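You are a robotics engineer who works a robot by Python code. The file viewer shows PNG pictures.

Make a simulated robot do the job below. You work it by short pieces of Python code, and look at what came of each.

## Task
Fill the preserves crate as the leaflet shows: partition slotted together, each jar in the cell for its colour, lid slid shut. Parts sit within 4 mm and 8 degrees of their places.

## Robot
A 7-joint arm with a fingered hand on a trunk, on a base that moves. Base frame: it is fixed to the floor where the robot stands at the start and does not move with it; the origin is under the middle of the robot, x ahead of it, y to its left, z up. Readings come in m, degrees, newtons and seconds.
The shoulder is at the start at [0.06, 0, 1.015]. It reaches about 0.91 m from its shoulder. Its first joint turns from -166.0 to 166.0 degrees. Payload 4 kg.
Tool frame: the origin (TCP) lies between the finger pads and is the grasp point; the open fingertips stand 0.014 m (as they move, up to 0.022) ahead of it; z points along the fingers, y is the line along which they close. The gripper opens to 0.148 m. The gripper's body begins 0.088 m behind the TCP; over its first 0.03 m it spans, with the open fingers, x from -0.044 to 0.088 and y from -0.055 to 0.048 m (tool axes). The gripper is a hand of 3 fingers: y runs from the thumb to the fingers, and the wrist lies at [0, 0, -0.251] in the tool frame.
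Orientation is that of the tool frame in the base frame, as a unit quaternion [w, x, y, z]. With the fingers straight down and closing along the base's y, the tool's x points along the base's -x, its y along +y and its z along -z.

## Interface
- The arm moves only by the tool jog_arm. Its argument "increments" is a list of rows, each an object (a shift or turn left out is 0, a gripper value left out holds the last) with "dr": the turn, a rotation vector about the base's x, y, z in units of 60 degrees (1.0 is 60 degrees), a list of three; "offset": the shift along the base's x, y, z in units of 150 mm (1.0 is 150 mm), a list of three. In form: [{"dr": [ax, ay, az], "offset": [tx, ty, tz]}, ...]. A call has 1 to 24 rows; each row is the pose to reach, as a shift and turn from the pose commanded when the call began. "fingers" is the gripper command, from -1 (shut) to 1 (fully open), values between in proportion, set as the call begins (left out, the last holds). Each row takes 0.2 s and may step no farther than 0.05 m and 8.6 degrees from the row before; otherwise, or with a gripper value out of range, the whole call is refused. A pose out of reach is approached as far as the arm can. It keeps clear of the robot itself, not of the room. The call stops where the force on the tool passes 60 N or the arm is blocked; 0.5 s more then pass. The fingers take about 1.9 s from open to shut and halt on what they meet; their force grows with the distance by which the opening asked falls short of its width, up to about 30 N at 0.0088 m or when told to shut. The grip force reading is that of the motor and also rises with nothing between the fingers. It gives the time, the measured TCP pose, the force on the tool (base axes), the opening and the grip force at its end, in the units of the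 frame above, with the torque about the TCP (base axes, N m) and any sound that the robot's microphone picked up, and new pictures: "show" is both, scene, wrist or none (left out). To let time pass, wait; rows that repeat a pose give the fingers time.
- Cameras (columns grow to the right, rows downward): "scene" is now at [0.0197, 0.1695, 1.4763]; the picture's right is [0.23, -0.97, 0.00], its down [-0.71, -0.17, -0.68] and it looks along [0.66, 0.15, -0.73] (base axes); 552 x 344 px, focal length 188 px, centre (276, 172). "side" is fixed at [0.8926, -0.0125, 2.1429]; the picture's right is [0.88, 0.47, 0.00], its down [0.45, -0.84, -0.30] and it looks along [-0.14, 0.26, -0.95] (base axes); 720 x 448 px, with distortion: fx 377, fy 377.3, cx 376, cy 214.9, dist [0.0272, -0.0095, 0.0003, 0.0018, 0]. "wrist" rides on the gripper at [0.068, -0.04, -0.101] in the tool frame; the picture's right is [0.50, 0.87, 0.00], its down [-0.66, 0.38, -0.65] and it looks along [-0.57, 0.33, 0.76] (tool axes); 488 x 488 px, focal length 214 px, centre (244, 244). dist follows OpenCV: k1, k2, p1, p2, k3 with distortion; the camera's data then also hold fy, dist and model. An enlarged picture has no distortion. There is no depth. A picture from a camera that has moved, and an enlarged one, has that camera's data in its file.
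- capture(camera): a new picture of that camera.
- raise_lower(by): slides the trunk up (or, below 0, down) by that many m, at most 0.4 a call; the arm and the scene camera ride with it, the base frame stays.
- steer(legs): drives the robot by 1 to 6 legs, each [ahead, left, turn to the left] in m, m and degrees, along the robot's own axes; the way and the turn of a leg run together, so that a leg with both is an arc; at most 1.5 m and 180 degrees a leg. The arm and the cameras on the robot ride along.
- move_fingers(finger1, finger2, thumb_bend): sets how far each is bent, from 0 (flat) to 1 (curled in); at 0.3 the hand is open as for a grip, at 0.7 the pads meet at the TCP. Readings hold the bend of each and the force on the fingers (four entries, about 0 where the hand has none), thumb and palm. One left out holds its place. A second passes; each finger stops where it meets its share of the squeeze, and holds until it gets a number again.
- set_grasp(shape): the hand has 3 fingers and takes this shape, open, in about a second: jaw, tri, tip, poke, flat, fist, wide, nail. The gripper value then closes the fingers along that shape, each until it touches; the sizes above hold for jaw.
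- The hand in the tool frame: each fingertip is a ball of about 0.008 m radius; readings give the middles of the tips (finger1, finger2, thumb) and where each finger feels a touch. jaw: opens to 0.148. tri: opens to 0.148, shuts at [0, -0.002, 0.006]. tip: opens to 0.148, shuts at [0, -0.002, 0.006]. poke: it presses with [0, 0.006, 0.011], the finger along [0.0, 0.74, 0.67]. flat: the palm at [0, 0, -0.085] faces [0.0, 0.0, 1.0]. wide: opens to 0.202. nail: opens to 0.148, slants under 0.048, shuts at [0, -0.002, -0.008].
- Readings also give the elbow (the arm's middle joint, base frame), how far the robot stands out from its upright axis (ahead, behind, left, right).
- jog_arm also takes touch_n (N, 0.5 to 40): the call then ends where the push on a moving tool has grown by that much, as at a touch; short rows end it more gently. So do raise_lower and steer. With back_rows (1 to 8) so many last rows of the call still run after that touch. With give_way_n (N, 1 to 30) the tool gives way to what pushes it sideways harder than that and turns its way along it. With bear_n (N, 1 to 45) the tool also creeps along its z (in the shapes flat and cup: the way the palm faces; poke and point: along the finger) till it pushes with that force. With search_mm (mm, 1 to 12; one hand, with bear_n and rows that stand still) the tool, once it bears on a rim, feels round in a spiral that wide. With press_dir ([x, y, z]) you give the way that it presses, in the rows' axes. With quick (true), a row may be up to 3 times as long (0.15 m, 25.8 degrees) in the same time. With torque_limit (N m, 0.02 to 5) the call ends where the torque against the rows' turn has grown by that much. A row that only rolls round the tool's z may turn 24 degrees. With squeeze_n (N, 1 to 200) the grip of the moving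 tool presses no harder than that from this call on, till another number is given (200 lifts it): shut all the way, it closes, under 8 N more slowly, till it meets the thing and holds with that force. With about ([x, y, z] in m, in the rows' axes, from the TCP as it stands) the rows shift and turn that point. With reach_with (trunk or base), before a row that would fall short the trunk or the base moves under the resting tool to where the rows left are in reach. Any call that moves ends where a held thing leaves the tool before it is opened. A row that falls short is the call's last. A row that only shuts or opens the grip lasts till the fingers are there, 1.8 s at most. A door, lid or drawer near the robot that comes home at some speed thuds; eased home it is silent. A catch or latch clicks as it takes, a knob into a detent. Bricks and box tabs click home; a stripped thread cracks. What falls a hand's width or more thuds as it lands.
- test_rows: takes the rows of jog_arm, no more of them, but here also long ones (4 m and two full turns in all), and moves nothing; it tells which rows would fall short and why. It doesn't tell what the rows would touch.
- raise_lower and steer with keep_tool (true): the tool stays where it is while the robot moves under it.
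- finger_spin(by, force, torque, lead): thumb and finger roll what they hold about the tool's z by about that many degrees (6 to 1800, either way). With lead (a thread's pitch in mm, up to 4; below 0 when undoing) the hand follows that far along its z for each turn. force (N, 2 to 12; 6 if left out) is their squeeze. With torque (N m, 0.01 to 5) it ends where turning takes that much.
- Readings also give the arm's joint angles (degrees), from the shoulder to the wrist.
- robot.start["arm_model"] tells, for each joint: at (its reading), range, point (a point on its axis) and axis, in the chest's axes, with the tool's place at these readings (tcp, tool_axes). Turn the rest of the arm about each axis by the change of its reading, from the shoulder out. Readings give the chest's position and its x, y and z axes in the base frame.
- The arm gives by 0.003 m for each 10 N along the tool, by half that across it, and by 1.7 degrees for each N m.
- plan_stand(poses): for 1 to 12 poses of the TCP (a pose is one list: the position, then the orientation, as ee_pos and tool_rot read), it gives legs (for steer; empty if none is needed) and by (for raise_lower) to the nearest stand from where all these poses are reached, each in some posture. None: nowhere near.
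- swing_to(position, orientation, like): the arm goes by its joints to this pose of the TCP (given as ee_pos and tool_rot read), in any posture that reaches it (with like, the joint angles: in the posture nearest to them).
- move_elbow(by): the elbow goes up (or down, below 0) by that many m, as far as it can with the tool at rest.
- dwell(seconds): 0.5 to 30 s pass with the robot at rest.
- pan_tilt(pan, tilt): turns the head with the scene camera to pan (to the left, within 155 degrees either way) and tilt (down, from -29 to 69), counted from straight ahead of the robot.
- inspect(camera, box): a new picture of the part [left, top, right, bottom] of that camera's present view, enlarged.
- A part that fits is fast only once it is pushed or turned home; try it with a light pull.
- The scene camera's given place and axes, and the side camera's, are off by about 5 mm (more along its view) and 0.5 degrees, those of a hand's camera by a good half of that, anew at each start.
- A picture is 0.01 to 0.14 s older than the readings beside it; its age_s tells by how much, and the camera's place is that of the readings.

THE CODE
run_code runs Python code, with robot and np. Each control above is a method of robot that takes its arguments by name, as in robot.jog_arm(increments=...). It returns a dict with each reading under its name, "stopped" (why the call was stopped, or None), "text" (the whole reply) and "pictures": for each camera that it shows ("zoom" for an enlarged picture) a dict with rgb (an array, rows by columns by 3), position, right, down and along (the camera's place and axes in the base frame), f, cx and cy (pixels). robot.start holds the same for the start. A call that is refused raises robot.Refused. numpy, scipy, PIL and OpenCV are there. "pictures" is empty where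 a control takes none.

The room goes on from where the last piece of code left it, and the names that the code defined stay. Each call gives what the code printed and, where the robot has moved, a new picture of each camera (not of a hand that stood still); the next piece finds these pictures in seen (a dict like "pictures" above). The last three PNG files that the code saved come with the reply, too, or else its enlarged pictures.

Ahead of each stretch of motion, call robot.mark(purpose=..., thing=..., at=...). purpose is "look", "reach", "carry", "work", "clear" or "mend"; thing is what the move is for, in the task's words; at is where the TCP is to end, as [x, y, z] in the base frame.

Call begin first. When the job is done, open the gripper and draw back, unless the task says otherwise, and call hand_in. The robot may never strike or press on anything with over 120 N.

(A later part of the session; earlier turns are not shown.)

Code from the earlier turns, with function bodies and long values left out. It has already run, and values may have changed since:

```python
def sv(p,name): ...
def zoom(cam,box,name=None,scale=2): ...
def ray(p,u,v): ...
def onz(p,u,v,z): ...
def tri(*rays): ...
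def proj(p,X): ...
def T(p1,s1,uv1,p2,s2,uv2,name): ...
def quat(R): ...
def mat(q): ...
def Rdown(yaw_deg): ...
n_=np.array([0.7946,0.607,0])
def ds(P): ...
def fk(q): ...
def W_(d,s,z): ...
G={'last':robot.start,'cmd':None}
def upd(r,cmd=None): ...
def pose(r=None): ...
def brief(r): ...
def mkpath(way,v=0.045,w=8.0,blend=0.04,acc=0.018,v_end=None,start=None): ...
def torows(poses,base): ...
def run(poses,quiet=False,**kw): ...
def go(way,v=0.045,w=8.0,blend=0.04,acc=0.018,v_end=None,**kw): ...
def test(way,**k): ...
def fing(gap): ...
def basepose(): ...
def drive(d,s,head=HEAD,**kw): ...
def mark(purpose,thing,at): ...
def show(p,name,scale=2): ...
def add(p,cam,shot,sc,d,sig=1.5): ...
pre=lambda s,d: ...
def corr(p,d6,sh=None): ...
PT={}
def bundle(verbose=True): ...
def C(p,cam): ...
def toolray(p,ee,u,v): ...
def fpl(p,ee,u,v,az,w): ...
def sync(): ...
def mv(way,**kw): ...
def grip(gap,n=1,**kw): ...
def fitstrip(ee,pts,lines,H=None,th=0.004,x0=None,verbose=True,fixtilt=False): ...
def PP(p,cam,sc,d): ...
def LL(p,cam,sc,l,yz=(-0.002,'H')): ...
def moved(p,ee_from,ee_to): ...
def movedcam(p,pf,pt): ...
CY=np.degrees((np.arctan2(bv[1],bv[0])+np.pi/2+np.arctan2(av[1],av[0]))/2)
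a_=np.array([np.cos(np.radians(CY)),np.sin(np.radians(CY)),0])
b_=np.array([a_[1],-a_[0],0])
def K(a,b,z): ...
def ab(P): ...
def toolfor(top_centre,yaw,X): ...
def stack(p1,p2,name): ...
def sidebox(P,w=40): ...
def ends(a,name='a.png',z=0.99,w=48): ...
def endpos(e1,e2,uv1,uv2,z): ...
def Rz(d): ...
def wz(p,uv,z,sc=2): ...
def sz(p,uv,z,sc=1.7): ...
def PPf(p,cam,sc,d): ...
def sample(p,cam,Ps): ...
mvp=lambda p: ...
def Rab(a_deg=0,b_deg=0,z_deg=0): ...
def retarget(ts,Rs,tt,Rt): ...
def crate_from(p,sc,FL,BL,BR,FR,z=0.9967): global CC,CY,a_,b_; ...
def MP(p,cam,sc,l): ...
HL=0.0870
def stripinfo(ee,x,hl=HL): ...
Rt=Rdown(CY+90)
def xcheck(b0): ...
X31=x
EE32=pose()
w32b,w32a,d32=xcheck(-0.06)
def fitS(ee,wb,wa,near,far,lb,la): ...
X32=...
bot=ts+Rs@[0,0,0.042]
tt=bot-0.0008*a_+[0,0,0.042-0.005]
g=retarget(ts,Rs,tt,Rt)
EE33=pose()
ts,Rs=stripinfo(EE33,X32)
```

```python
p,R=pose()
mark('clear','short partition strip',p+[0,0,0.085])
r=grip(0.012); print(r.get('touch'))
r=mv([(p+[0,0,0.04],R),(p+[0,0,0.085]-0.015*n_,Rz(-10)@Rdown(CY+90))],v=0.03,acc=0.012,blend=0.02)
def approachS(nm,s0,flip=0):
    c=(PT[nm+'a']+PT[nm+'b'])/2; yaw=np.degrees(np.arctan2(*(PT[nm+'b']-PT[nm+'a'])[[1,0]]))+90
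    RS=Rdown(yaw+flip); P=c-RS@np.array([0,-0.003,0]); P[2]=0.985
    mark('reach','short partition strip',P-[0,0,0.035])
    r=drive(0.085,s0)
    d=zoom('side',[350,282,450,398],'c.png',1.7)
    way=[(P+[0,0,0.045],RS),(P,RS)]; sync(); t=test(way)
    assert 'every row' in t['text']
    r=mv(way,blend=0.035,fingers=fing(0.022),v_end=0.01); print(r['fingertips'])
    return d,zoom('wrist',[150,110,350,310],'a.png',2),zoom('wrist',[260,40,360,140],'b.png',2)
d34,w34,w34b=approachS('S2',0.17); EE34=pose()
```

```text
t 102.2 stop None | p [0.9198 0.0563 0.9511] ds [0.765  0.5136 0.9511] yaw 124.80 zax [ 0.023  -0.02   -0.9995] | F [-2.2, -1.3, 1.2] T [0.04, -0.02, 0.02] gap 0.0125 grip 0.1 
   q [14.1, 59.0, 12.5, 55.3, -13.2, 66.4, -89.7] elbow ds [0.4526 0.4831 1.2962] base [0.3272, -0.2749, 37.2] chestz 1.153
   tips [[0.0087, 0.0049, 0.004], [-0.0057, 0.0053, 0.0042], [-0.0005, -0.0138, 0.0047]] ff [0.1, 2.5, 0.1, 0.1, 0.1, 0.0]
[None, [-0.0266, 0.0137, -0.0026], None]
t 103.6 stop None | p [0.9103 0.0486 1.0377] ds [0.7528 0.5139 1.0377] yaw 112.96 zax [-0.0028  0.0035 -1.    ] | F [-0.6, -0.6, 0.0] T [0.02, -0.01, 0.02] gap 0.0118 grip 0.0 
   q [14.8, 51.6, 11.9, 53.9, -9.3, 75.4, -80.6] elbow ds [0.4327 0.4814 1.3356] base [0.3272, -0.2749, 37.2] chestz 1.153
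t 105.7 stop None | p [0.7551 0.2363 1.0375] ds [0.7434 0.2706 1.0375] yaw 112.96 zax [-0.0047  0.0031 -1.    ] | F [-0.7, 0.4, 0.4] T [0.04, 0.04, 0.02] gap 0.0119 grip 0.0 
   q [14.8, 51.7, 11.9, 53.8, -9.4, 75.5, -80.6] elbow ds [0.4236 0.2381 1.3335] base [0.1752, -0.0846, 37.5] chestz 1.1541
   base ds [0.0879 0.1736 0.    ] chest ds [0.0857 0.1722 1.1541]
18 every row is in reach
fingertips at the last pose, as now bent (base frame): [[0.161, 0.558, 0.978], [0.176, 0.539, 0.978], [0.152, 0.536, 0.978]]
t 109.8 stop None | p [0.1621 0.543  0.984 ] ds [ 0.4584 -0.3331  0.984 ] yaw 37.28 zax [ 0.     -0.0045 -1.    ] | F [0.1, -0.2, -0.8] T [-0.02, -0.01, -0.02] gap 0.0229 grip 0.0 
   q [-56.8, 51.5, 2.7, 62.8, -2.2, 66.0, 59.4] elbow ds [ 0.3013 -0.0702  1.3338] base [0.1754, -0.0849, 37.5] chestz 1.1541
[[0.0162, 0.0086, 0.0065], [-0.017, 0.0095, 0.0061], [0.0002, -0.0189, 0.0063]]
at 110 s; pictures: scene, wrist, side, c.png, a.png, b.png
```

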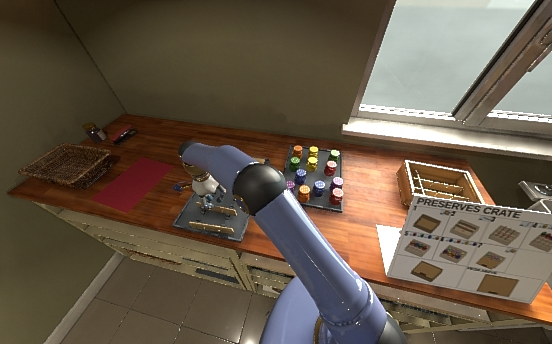

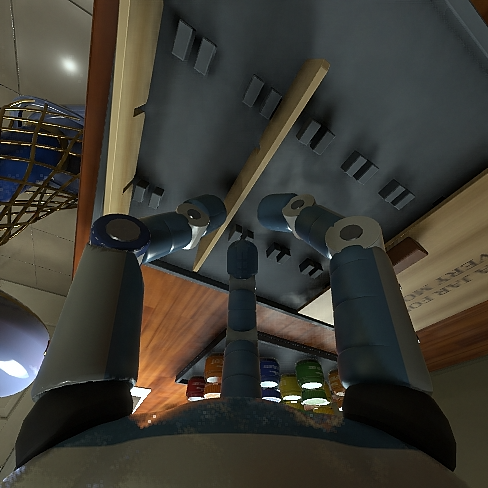

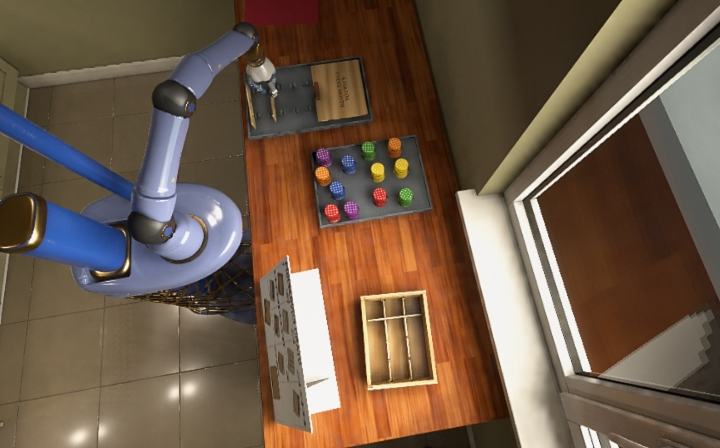

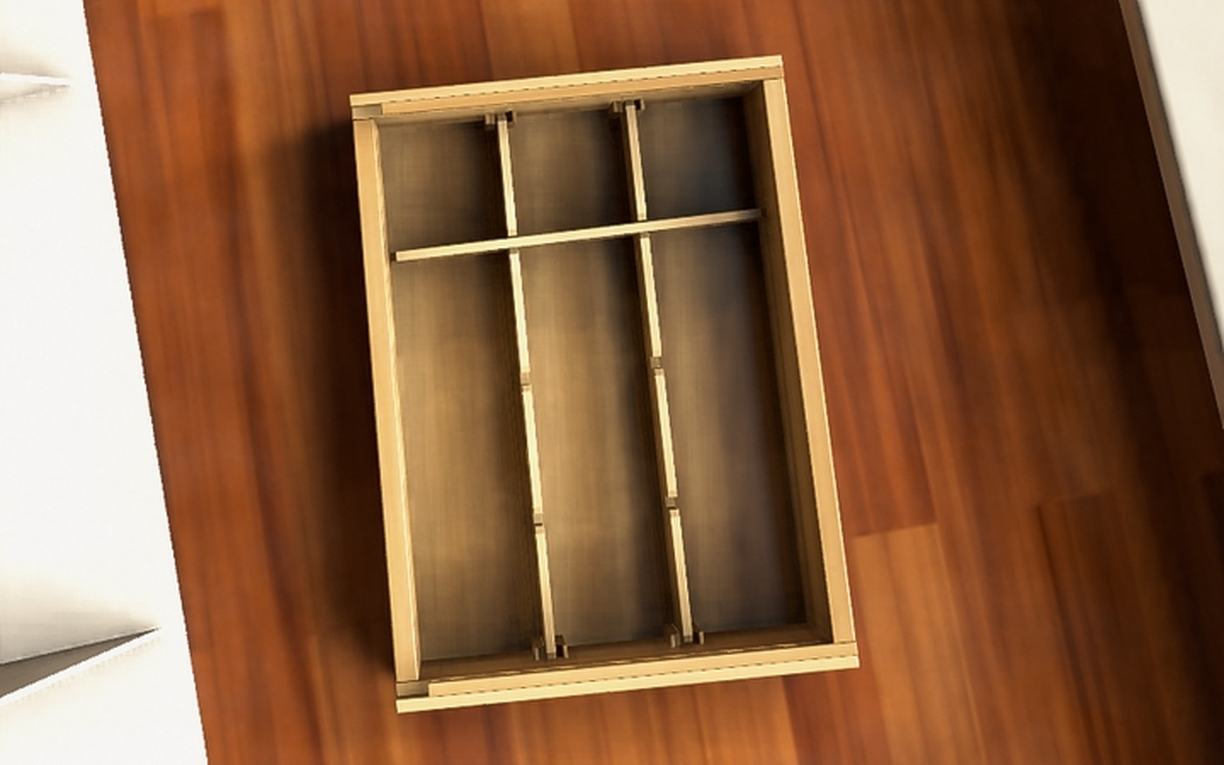

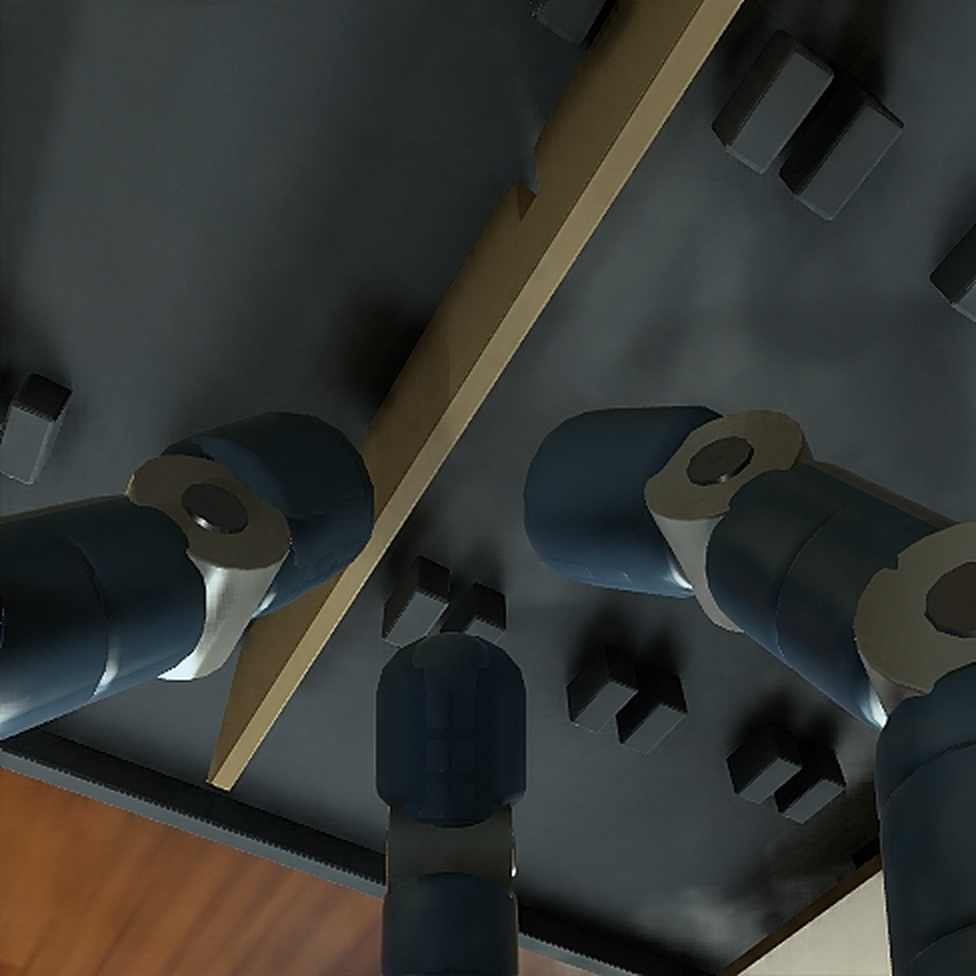

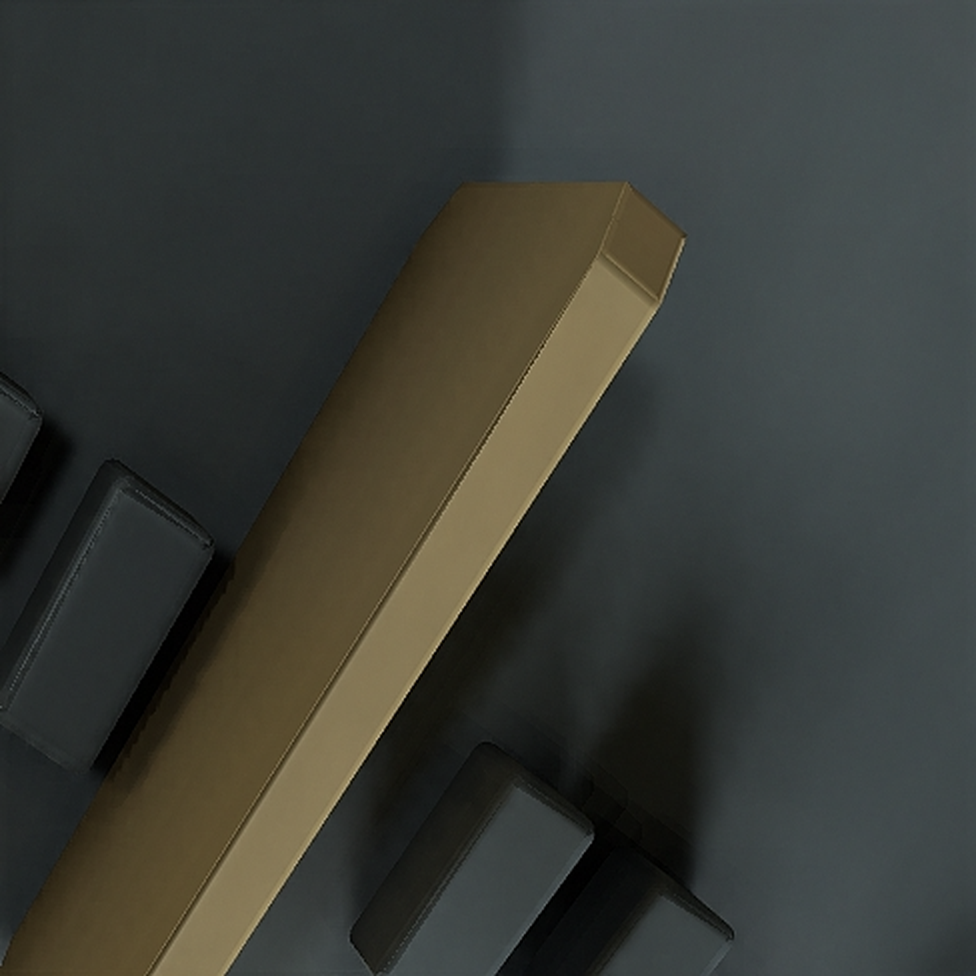

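```python
crate_from(d34,1.7,(351,95.5),(780,56),(859,667),(397,714))
def pickS(w,wb,far,near):
    p,R=pose(); A=R.T@(wz(w,far,0.953)-p); B=R.T@(wz(wb,near,0.953)-p); print(A,B)
    c=(A+B)/2; dy=np.degrees((B[1]-A[1])/(B[0]-A[0]))
    P=p+R@np.array([c[0],c[1]+0.003,0]); P[2]=0.9505; R2=Rz(-dy)@R
    r=mv([(P+[0,0,0.02],R2),(P,R2)],v=0.012,acc=0.006,v_end=0.004,blend=0.01)
    r=grip(0,n=3,squeeze_n=16); return r
def carryS(b0,yaw,s0):
    p,R=pose(); Rt=Rdown(yaw)
    tgt=K(0,b0,1.046)+Rt[:,1]*0.0035; mark('carry','short partition strip',K(0,b0,0.951)+Rt[:,1]*0.0035)
    cs=ds(G['last']['chest position']); D=W_(0.095-cs[0],s0-cs[1],0)
    way=[(p+[0,0,0.085],R),(tgt-D,Rt)]; sync(); t=test(way); assert 'every row' in t['text']
    r=mv(way,blend=0.05,acc=0.012)
    r=drive(0.095,s0)
    return xcheck(b0)
r=pickS(w34,w34b,(219,786),(628,278))
assert 0.002<r['finger_gap']<0.008
w35b,w35a,d35=carryS(0,CY+90,0.47); EE35=pose()
```

```text
crate shift [-0.3415  0.025 ] turn 0.09576031789509187 size 0.19507930329853818 0.2555367045825261
[-0.0841 -0.0018  0.0313] [ 0.0844 -0.0019  0.0307]
t 111.2 stop None | p [0.1642 0.5453 0.9516] ds [ 0.4615 -0.3336  0.9516] yaw 37.43 zax [-0.0018 -0.0036 -1.    ] | F [0.0, -0.3, 0.4] T [-0.04, -0.04, 0.02] gap 0.0229 grip 0.1 
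   q [-56.7, 54.2, 2.6, 63.8, -2.3, 62.3, 59.3] elbow ds [ 0.3053 -0.0747  1.3209] base [0.1754, -0.0849, 37.5] chestz 1.1541
t 112.9 stop None | p [0.1642 0.5452 0.9518] ds [ 0.4614 -0.3335  0.9518] yaw 37.43 zax [-0.0036 -0.0027 -1.    ] | F [0.2, 0.4, -0.4] T [0.03, 0.0, 0.0] gap 0.0029 grip 15.8 
   q [-56.7, 54.1, 2.6, 63.8, -2.3, 62.3, 59.3] elbow ds [ 0.3069 -0.0755  1.3227] base [0.1754, -0.0848, 37.5] chestz 1.154
   tips [[0.0048, 0.0035, 0.0055], [-0.0045, 0.0038, 0.0052], [0.0008, -0.0108, 0.0063]] ff [0.1, 0.1, 0.0, 0.0, 15.3, 0.1]
19 every row is in reach
fingertips at the last pose, as now bent (base frame): [[0.756, 0.237, 1.04], [0.765, 0.242, 1.04], [0.768, 0.228, 1.039]]
t 117.5 stop None | p [0.7621 0.236  1.0452] ds [0.7488 0.2751 1.0452] yaw 122.88 zax [-0.0044  0.0008 -1.    ] | F [-0.4, -0.1, 0.0] T [0.01, -0.01, -0.01] gap 0.0029 grip 15.8 
   q [15.6, 53.1, 14.1, 50.0, -11.3, 78.2, -90.3] elbow ds [0.4267 0.2421 1.3285] base [0.1754, -0.0849, 37.5] chestz 1.154
t 119.9 stop None | p [0.9431 0.0097 1.0444] ds [0.7553 0.5648 1.0444] yaw 122.99 zax [-0.0025  0.0013 -1.    ] | F [0.1, -0.6, -1.1] T [0.01, 0.06, 0.02] gap 0.0029 grip 16.0 
   q [15.6, 53.0, 14.1, 50.1, -11.3, 78.1, -90.2] elbow ds [0.4328 0.5309 1.3277] base [0.3528, -0.3099, 37.4] chestz 1.1539
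   base ds [0.0922 0.4604 0.    ] chest ds [0.0914 0.4628 1.1539]
at 120 s; pictures: scene, wrist, side, a.png, b.png, c.png
```

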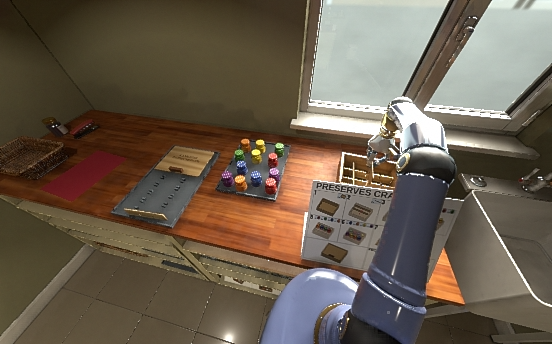

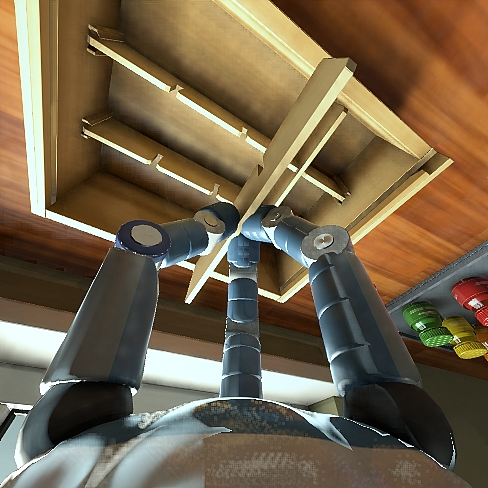

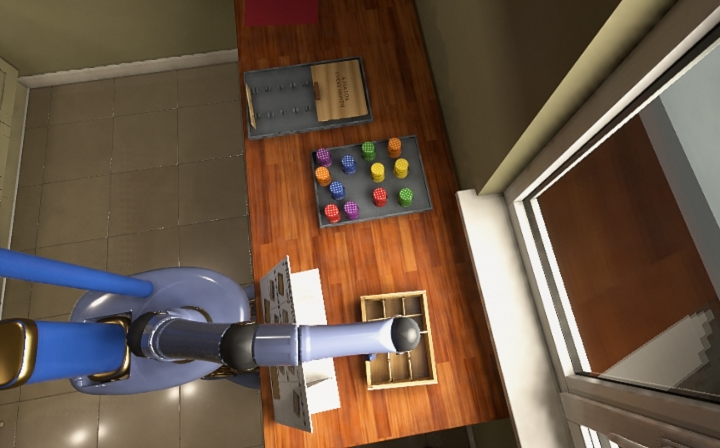

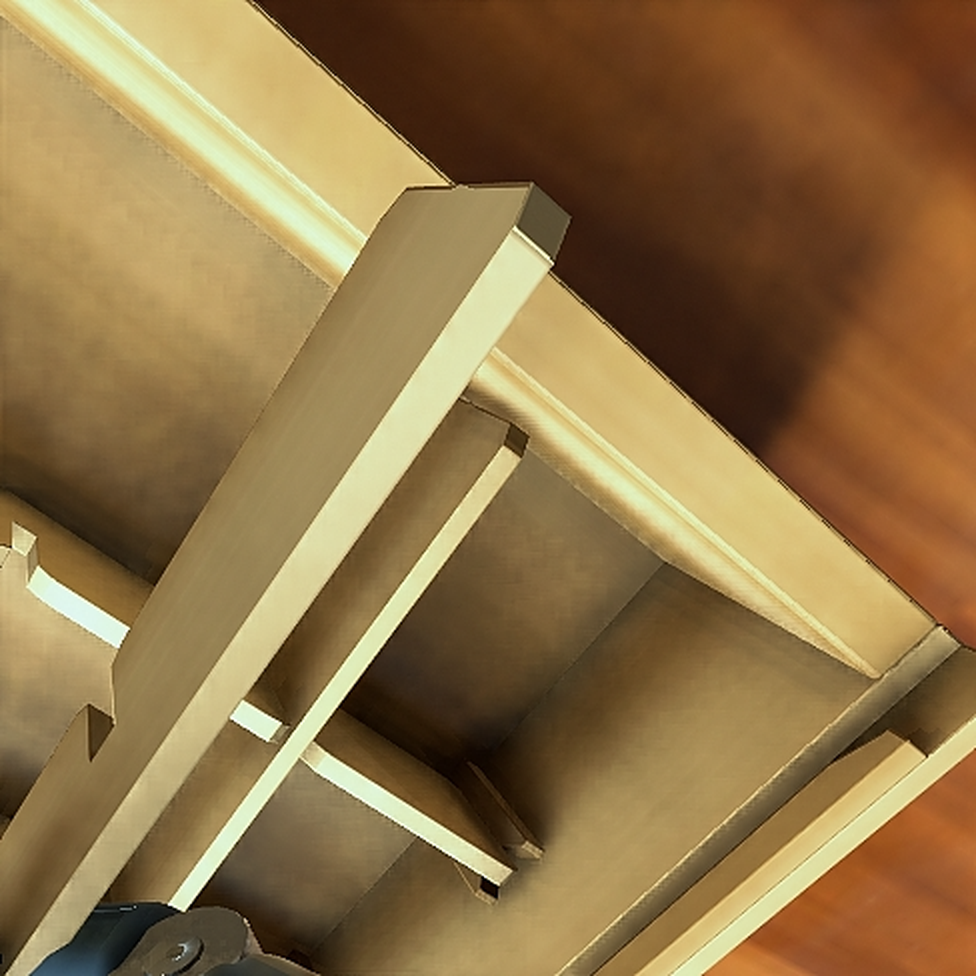

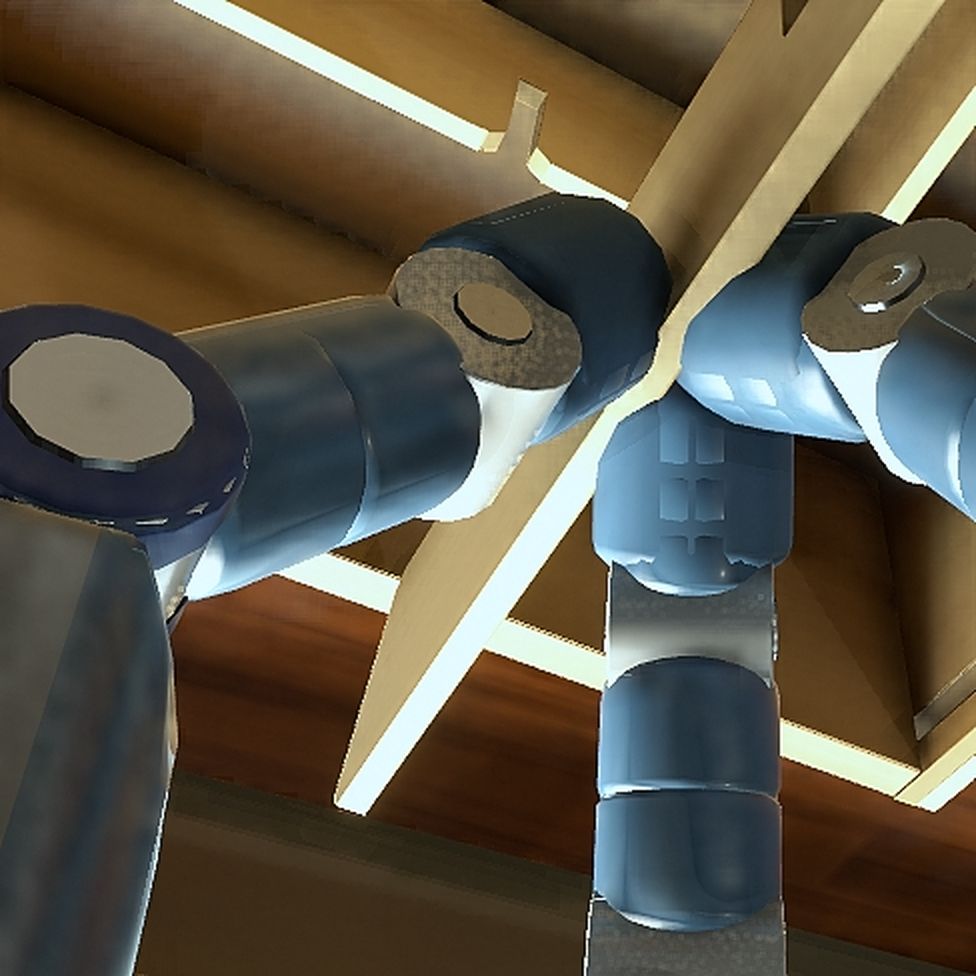

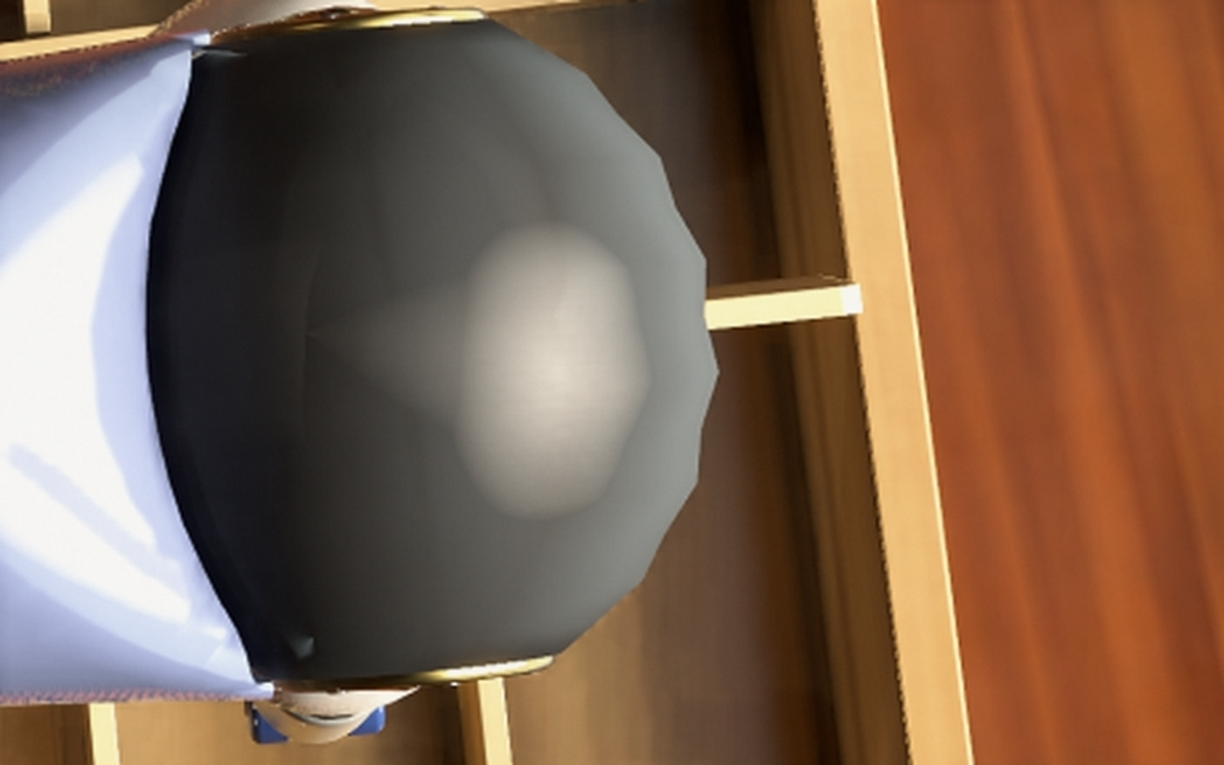

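```python
X35=fitS(EE35,w35b,w35a,[(514,227),(552,265),(531,182),(570,217),(408,188)],(349,808),[(380,224),(135,620),(10,815)],[(420,545)])
ts,Rs=stripinfo(EE35,X35)
far=ts+Rs@[-HL,0,0.003]; fs=sz(d35,(861,298),far[2]); print('side far end',ab(fs)*1000,'wall',ab(sz(d35,(856,340),0.9967))*1000)
print('front wall',ab(wz(w35b,(878,678),0.982))*1000,'floor corner',ab(wz(w35b,(667,563),0.9144))*1000,'BL',ab(wz(w35a,(932,811),0.9967))*1000,'slot',ab(wz(w35a,(483,143),0.956))*1000,ab(wz(w35a,(546,176),0.956))*1000)
Rt=Rdown(CY+90)
g=retarget(ts+(fs-far),Rs,K(0.0,-0.0004,1.042),Rt); g2=(g[0]-[0,0,0.013],g[1])
r=mv([g,g2],v=0.007,w=2,acc=0.004,blend=0.003,touch_n=4)
EE36=pose(); w36b,w36a,d36=xcheck(0); ts,Rs=stripinfo(EE36,X35)
```

```text
strip t [-1.2356 -3.531  -4.096 ] rot deg [-1.6182  0.4457 -0.1918] H 0.042 rms px 0.6353826842556394
-0.087 top [  83.5645   -8.6394 1044.6978] bottom [  83.2079   -9.8374 1005.7179]
0.087 top [ -90.4278   -8.198  1046.2764] bottom [ -90.7844   -9.396  1007.2964]
side far end [  83.5334  -10.858  1044.6978] wall [ 88.2416  -4.5579 996.7   ]
front wall [ -88.3319 -118.6871  982.    ] floor corner [ -87.5649 -117.7952  914.4   ] BL [ 100.5111 -127.6986  996.7   ] slot [ 32.4279   5.8292 956.    ] [ 32.7239  -5.5505 956.    ]
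t 121.4 stop None | p [0.9512 0.0048 1.0259] ds [0.7587 0.5736 1.0259] yaw 122.99 zax [ 0.0177 -0.0177 -0.9997] | F [1.2, -0.2, 0.7] T [-0.02, 0.03, 0.02] gap 0.0029 grip 16.3 
   q [15.5, 54.3, 13.2, 51.0, -12.5, 75.3, -90.2] elbow ds [0.4386 0.5319 1.3198] base [0.3525, -0.3095, 37.4] chestz 1.1539
-0.087 top [  87.678    -0.1329 1026.8654] bottom [ 87.578   -0.2786 987.8658]
0.087 top [ -86.3209    0.2829 1027.3101] bottom [-86.421    0.1372 988.3105]
at 121 s; pictures: scene, wrist, side, a.png, b.png, c.png
```

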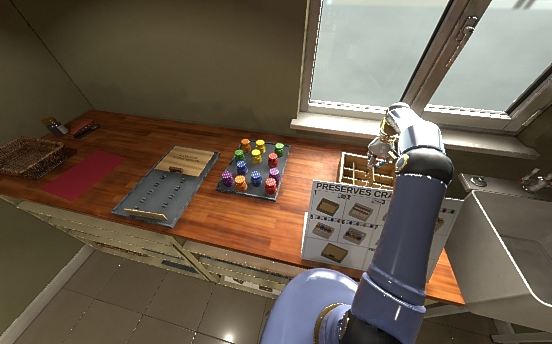

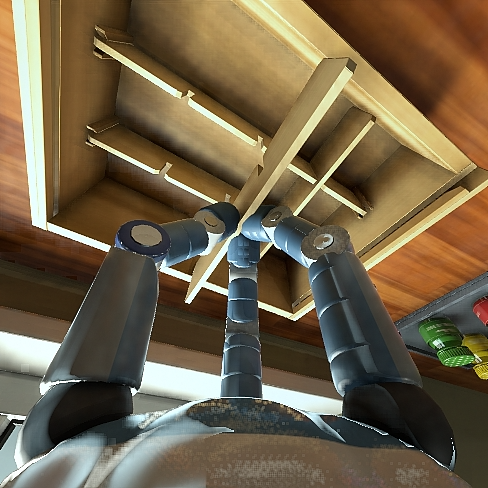

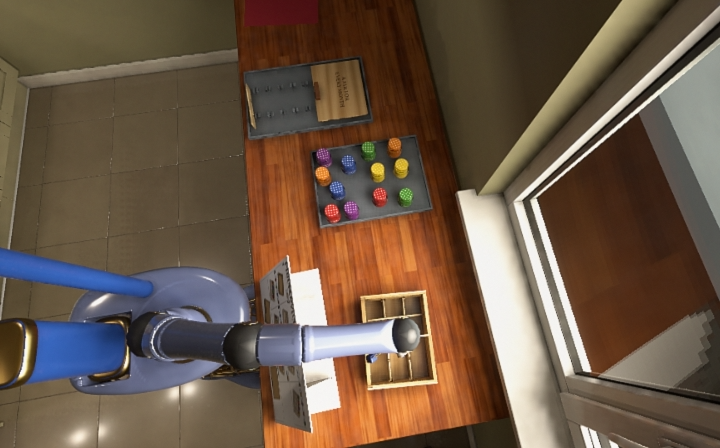

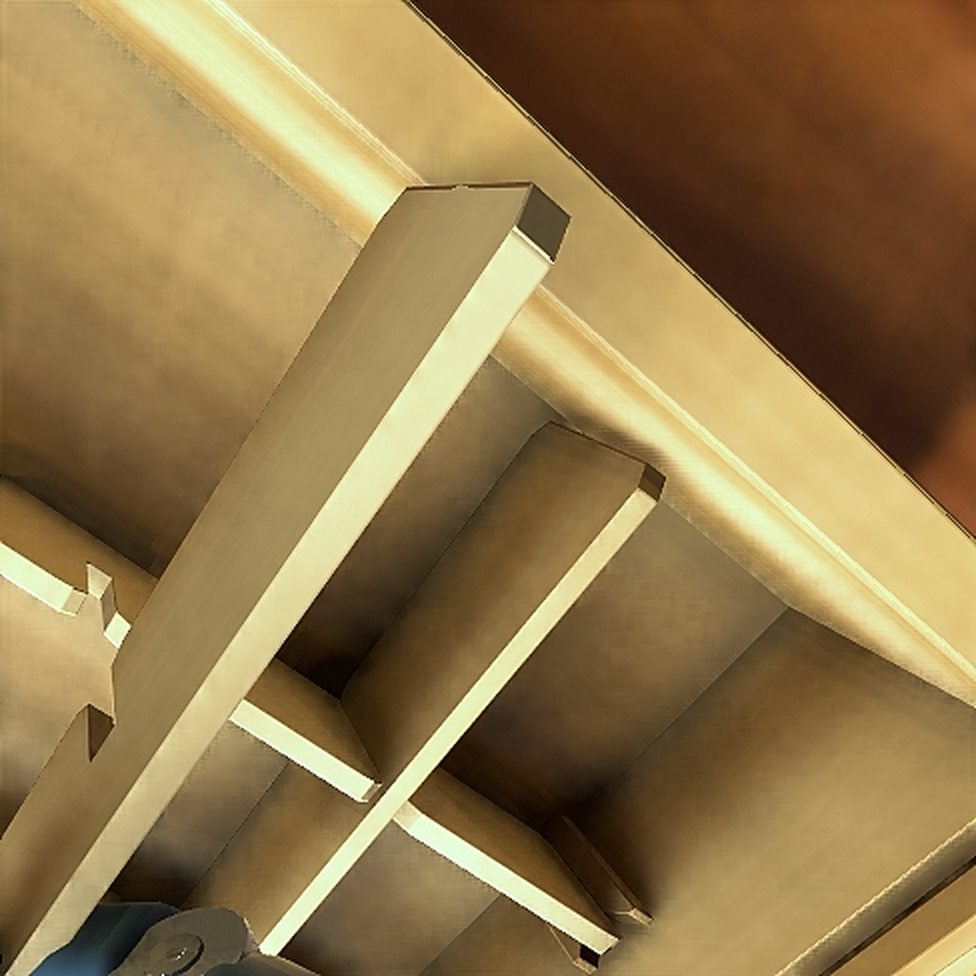

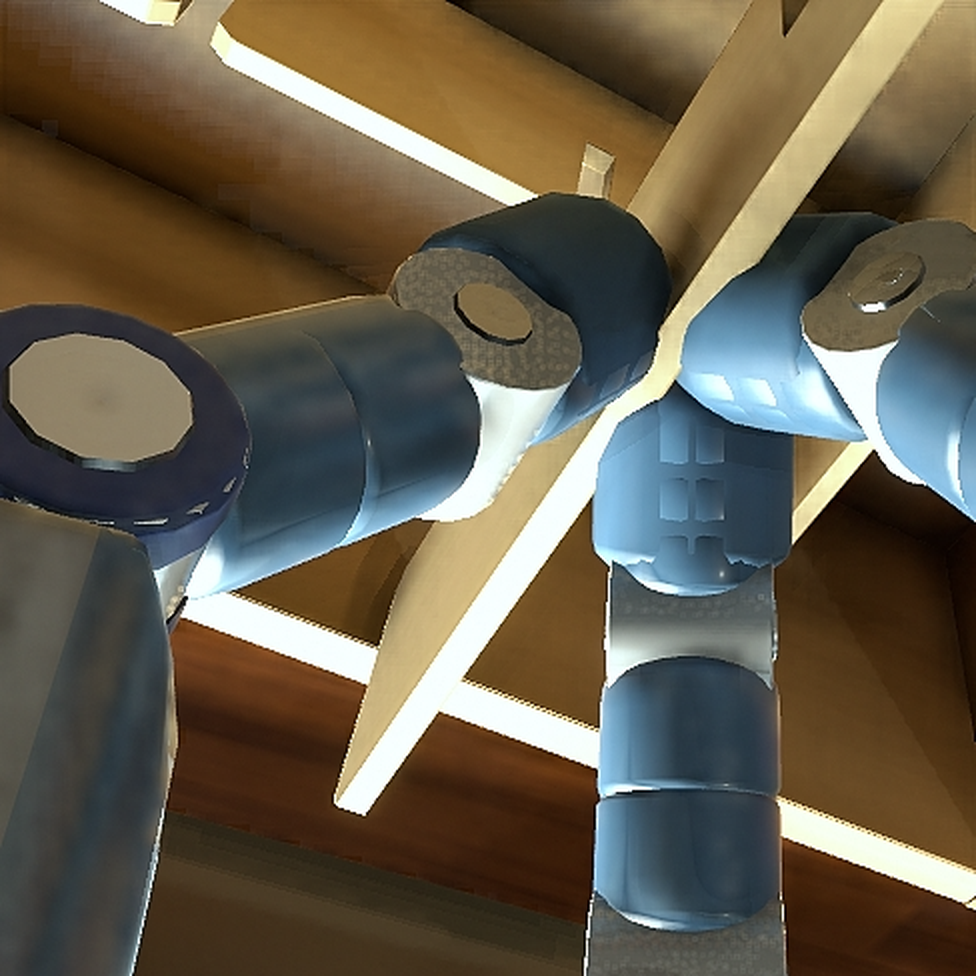

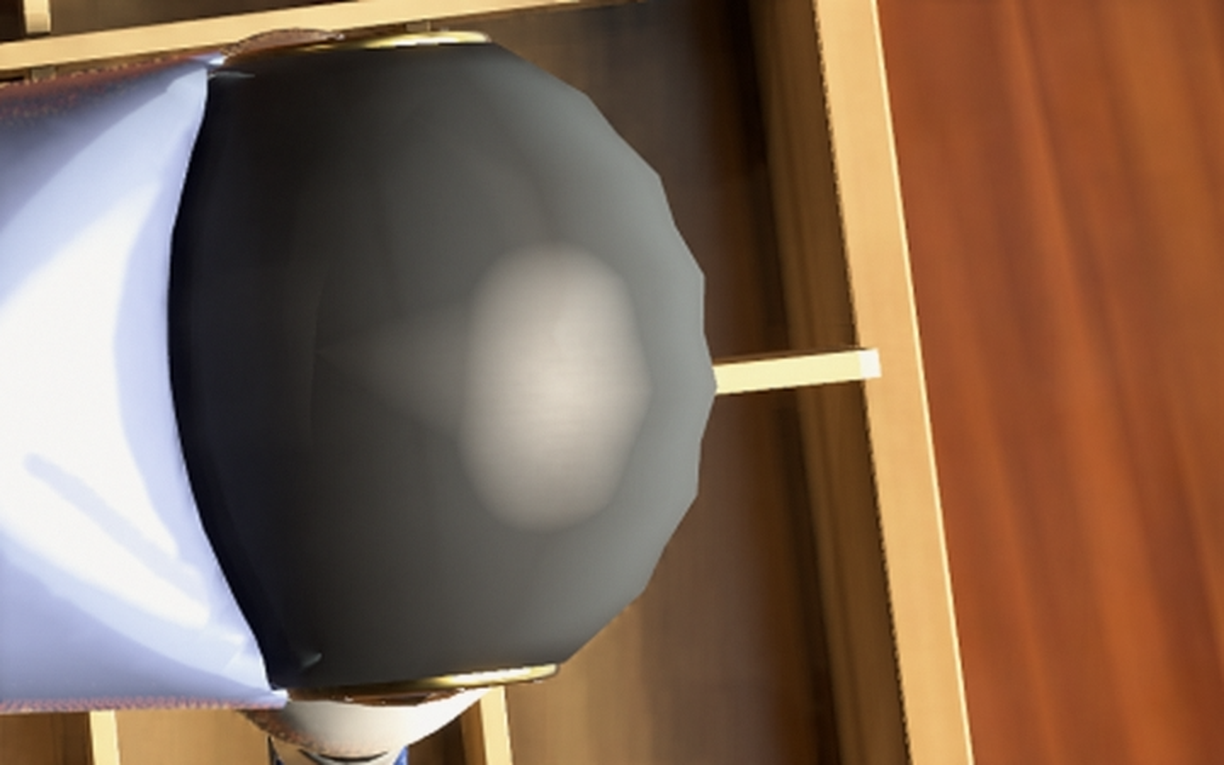

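```python
far=ts+Rs@[-HL,0,0.003]; near=ts+Rs@[HL,0,0.039]
fs=ab(sz(d36,(879,363),far[2])); print('side far end',fs*1000,'wall',ab(sz(d36,(862,390),0.9967))*1000)
ne=ab(wz(w36b,(408,188),near[2])); fw=ab(wz(w36b,(423,185),0.982)); print('near',ne*1000,'front wall',fw*1000,'slot',ab(wz(w36b,(68,600),0.956))*1000)
gap_far=0.0882-fs[0]; gap_near=ne[0]-fw[0]; print(gap_far,gap_near)
p,R=pose(); p2=p+np.clip((gap_far-gap_near)/2,-0.0005,0.001)*a_+(-0.0005-fs[1])*b_
r=mv([(p2+[0,0,-0.002],R),(p2+[0,0,0.9535-ts[2]],R)],v=0.005,acc=0.002,v_end=0.002,blend=0.001,touch_n=4)
EE37=pose(); ts,Rs=stripinfo(EE37,X35); w37b,w37a,d37=xcheck(0)
```

```text
side far end [  87.2992   -1.4055 1026.8654] wall [ 88.1983   2.6846 996.7   ]
near [-85.4629   2.0953 991.3105] front wall [-87.6452  -1.0572 982.    ] slot [-28.8784   5.5596 956.    ]
0.0009007565085910607 0.00218233629343971
t 122.9 stop stopped in row 5: the force on the tool changed by as much as was asked; the commanded pose now lies on the row's line, as far along as the tool got | p [0.9513 0.0032 1.017 ] ds [0.7578 0.5749 1.017 ] yaw 122.99 zax [ 0.0216 -0.0165 -0.9996] | F [2.3, 1.3, 0.9] T [-0.02, -0.03, 0.04] gap 0.0032 grip 15.7 
   q [15.8, 54.5, 13.1, 52.3, -12.6, 73.9, -90.2] elbow ds [0.4388 0.5339 1.3214] base [0.3525, -0.3095, 37.4] chestz 1.1539
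-0.087 top [  86.8851    1.2576 1018.3071] bottom [ 86.9345   1.1564 979.3073]
0.087 top [ -87.1142    1.6809 1018.0854] bottom [-87.0648   1.5797 979.0855]
at 123 s; pictures: scene, wrist, side, a.png, b.png, c.png
```

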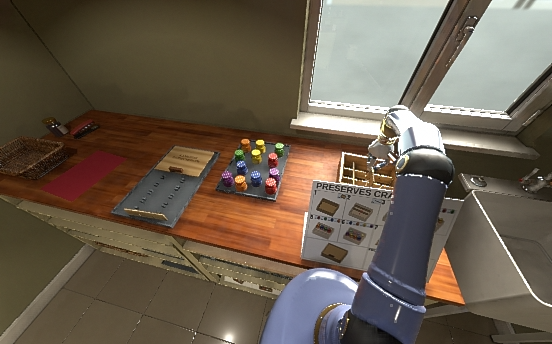

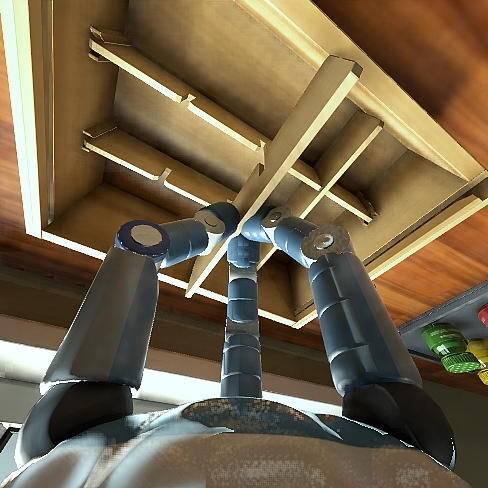

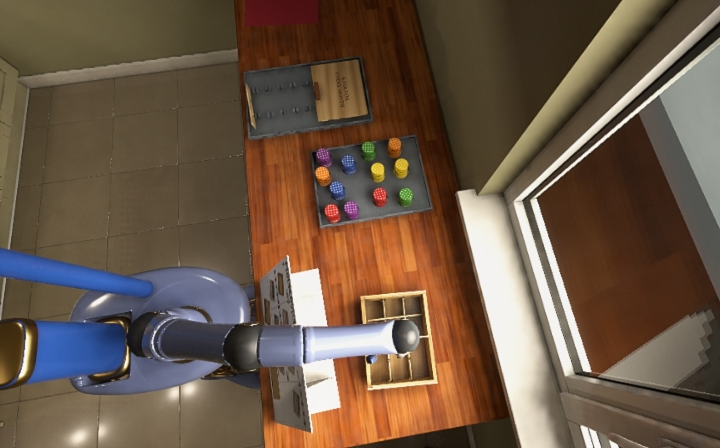

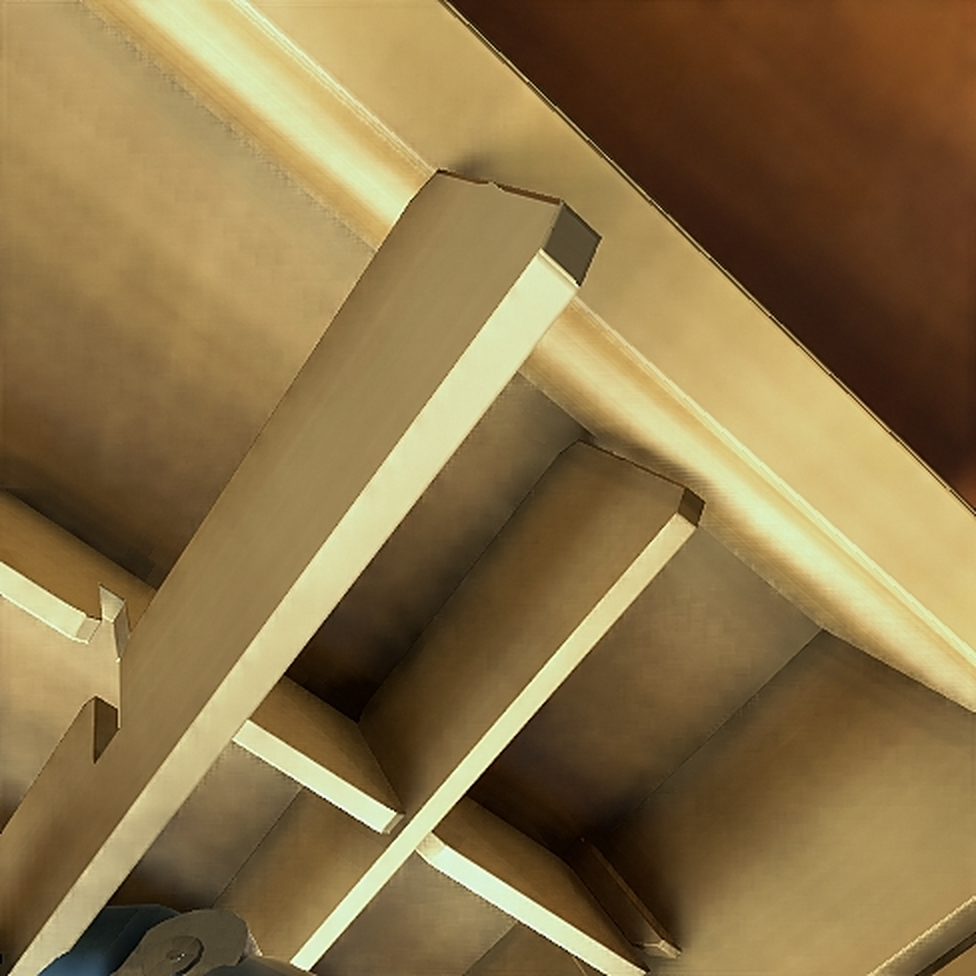

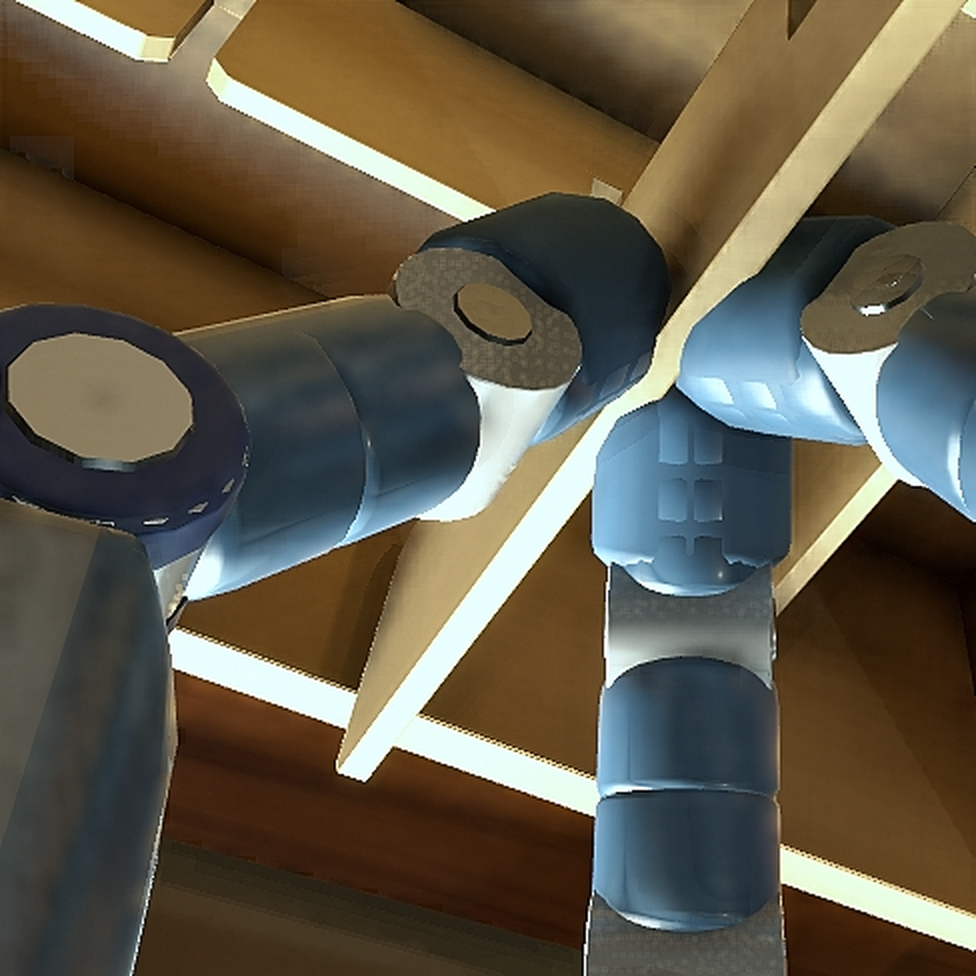

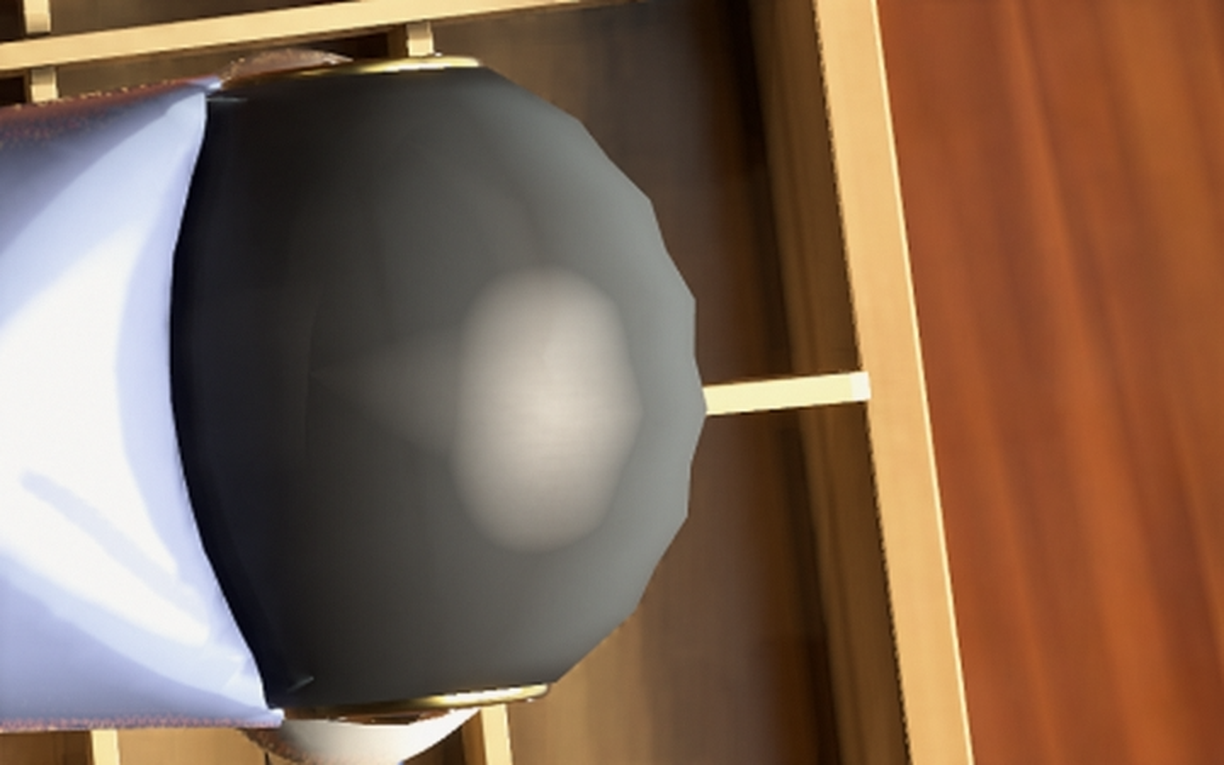

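```python
mark('mend','short partition strip',K(0,-0.0035,0.951))
p,R=pose(); R2=Rab(b_deg=2.0)@R
print('wrist a',(-R[:,2])@a_,(-R2[:,2])@a_)
r=mv([(p+0.0010*a_+[0,0,0.004],R2)],v=0.003,w=1.2,acc=0.002)
EE38=pose(); w38b,w38a,d38=xcheck(0)
```

```text
wrist a -0.00906711980897785 -0.043948186990268735
t 123.8 stop None | p [0.9521 0.0022 1.018 ] ds [0.7579 0.5762 1.018 ] yaw 122.97 zax [ 0.0442 -0.0015 -0.999 ] | F [0.0, -1.1, -0.2] T [0.04, 0.01, -0.01] gap 0.0032 grip 15.8 
   q [16.4, 52.6, 13.3, 55.5, -12.5, 70.8, -90.0] elbow ds [0.433  0.5343 1.3291] base [0.3525, -0.3096, 37.4] chestz 1.1539
at 124 s; pictures: scene, wrist, side, a.png, b.png, c.png
```

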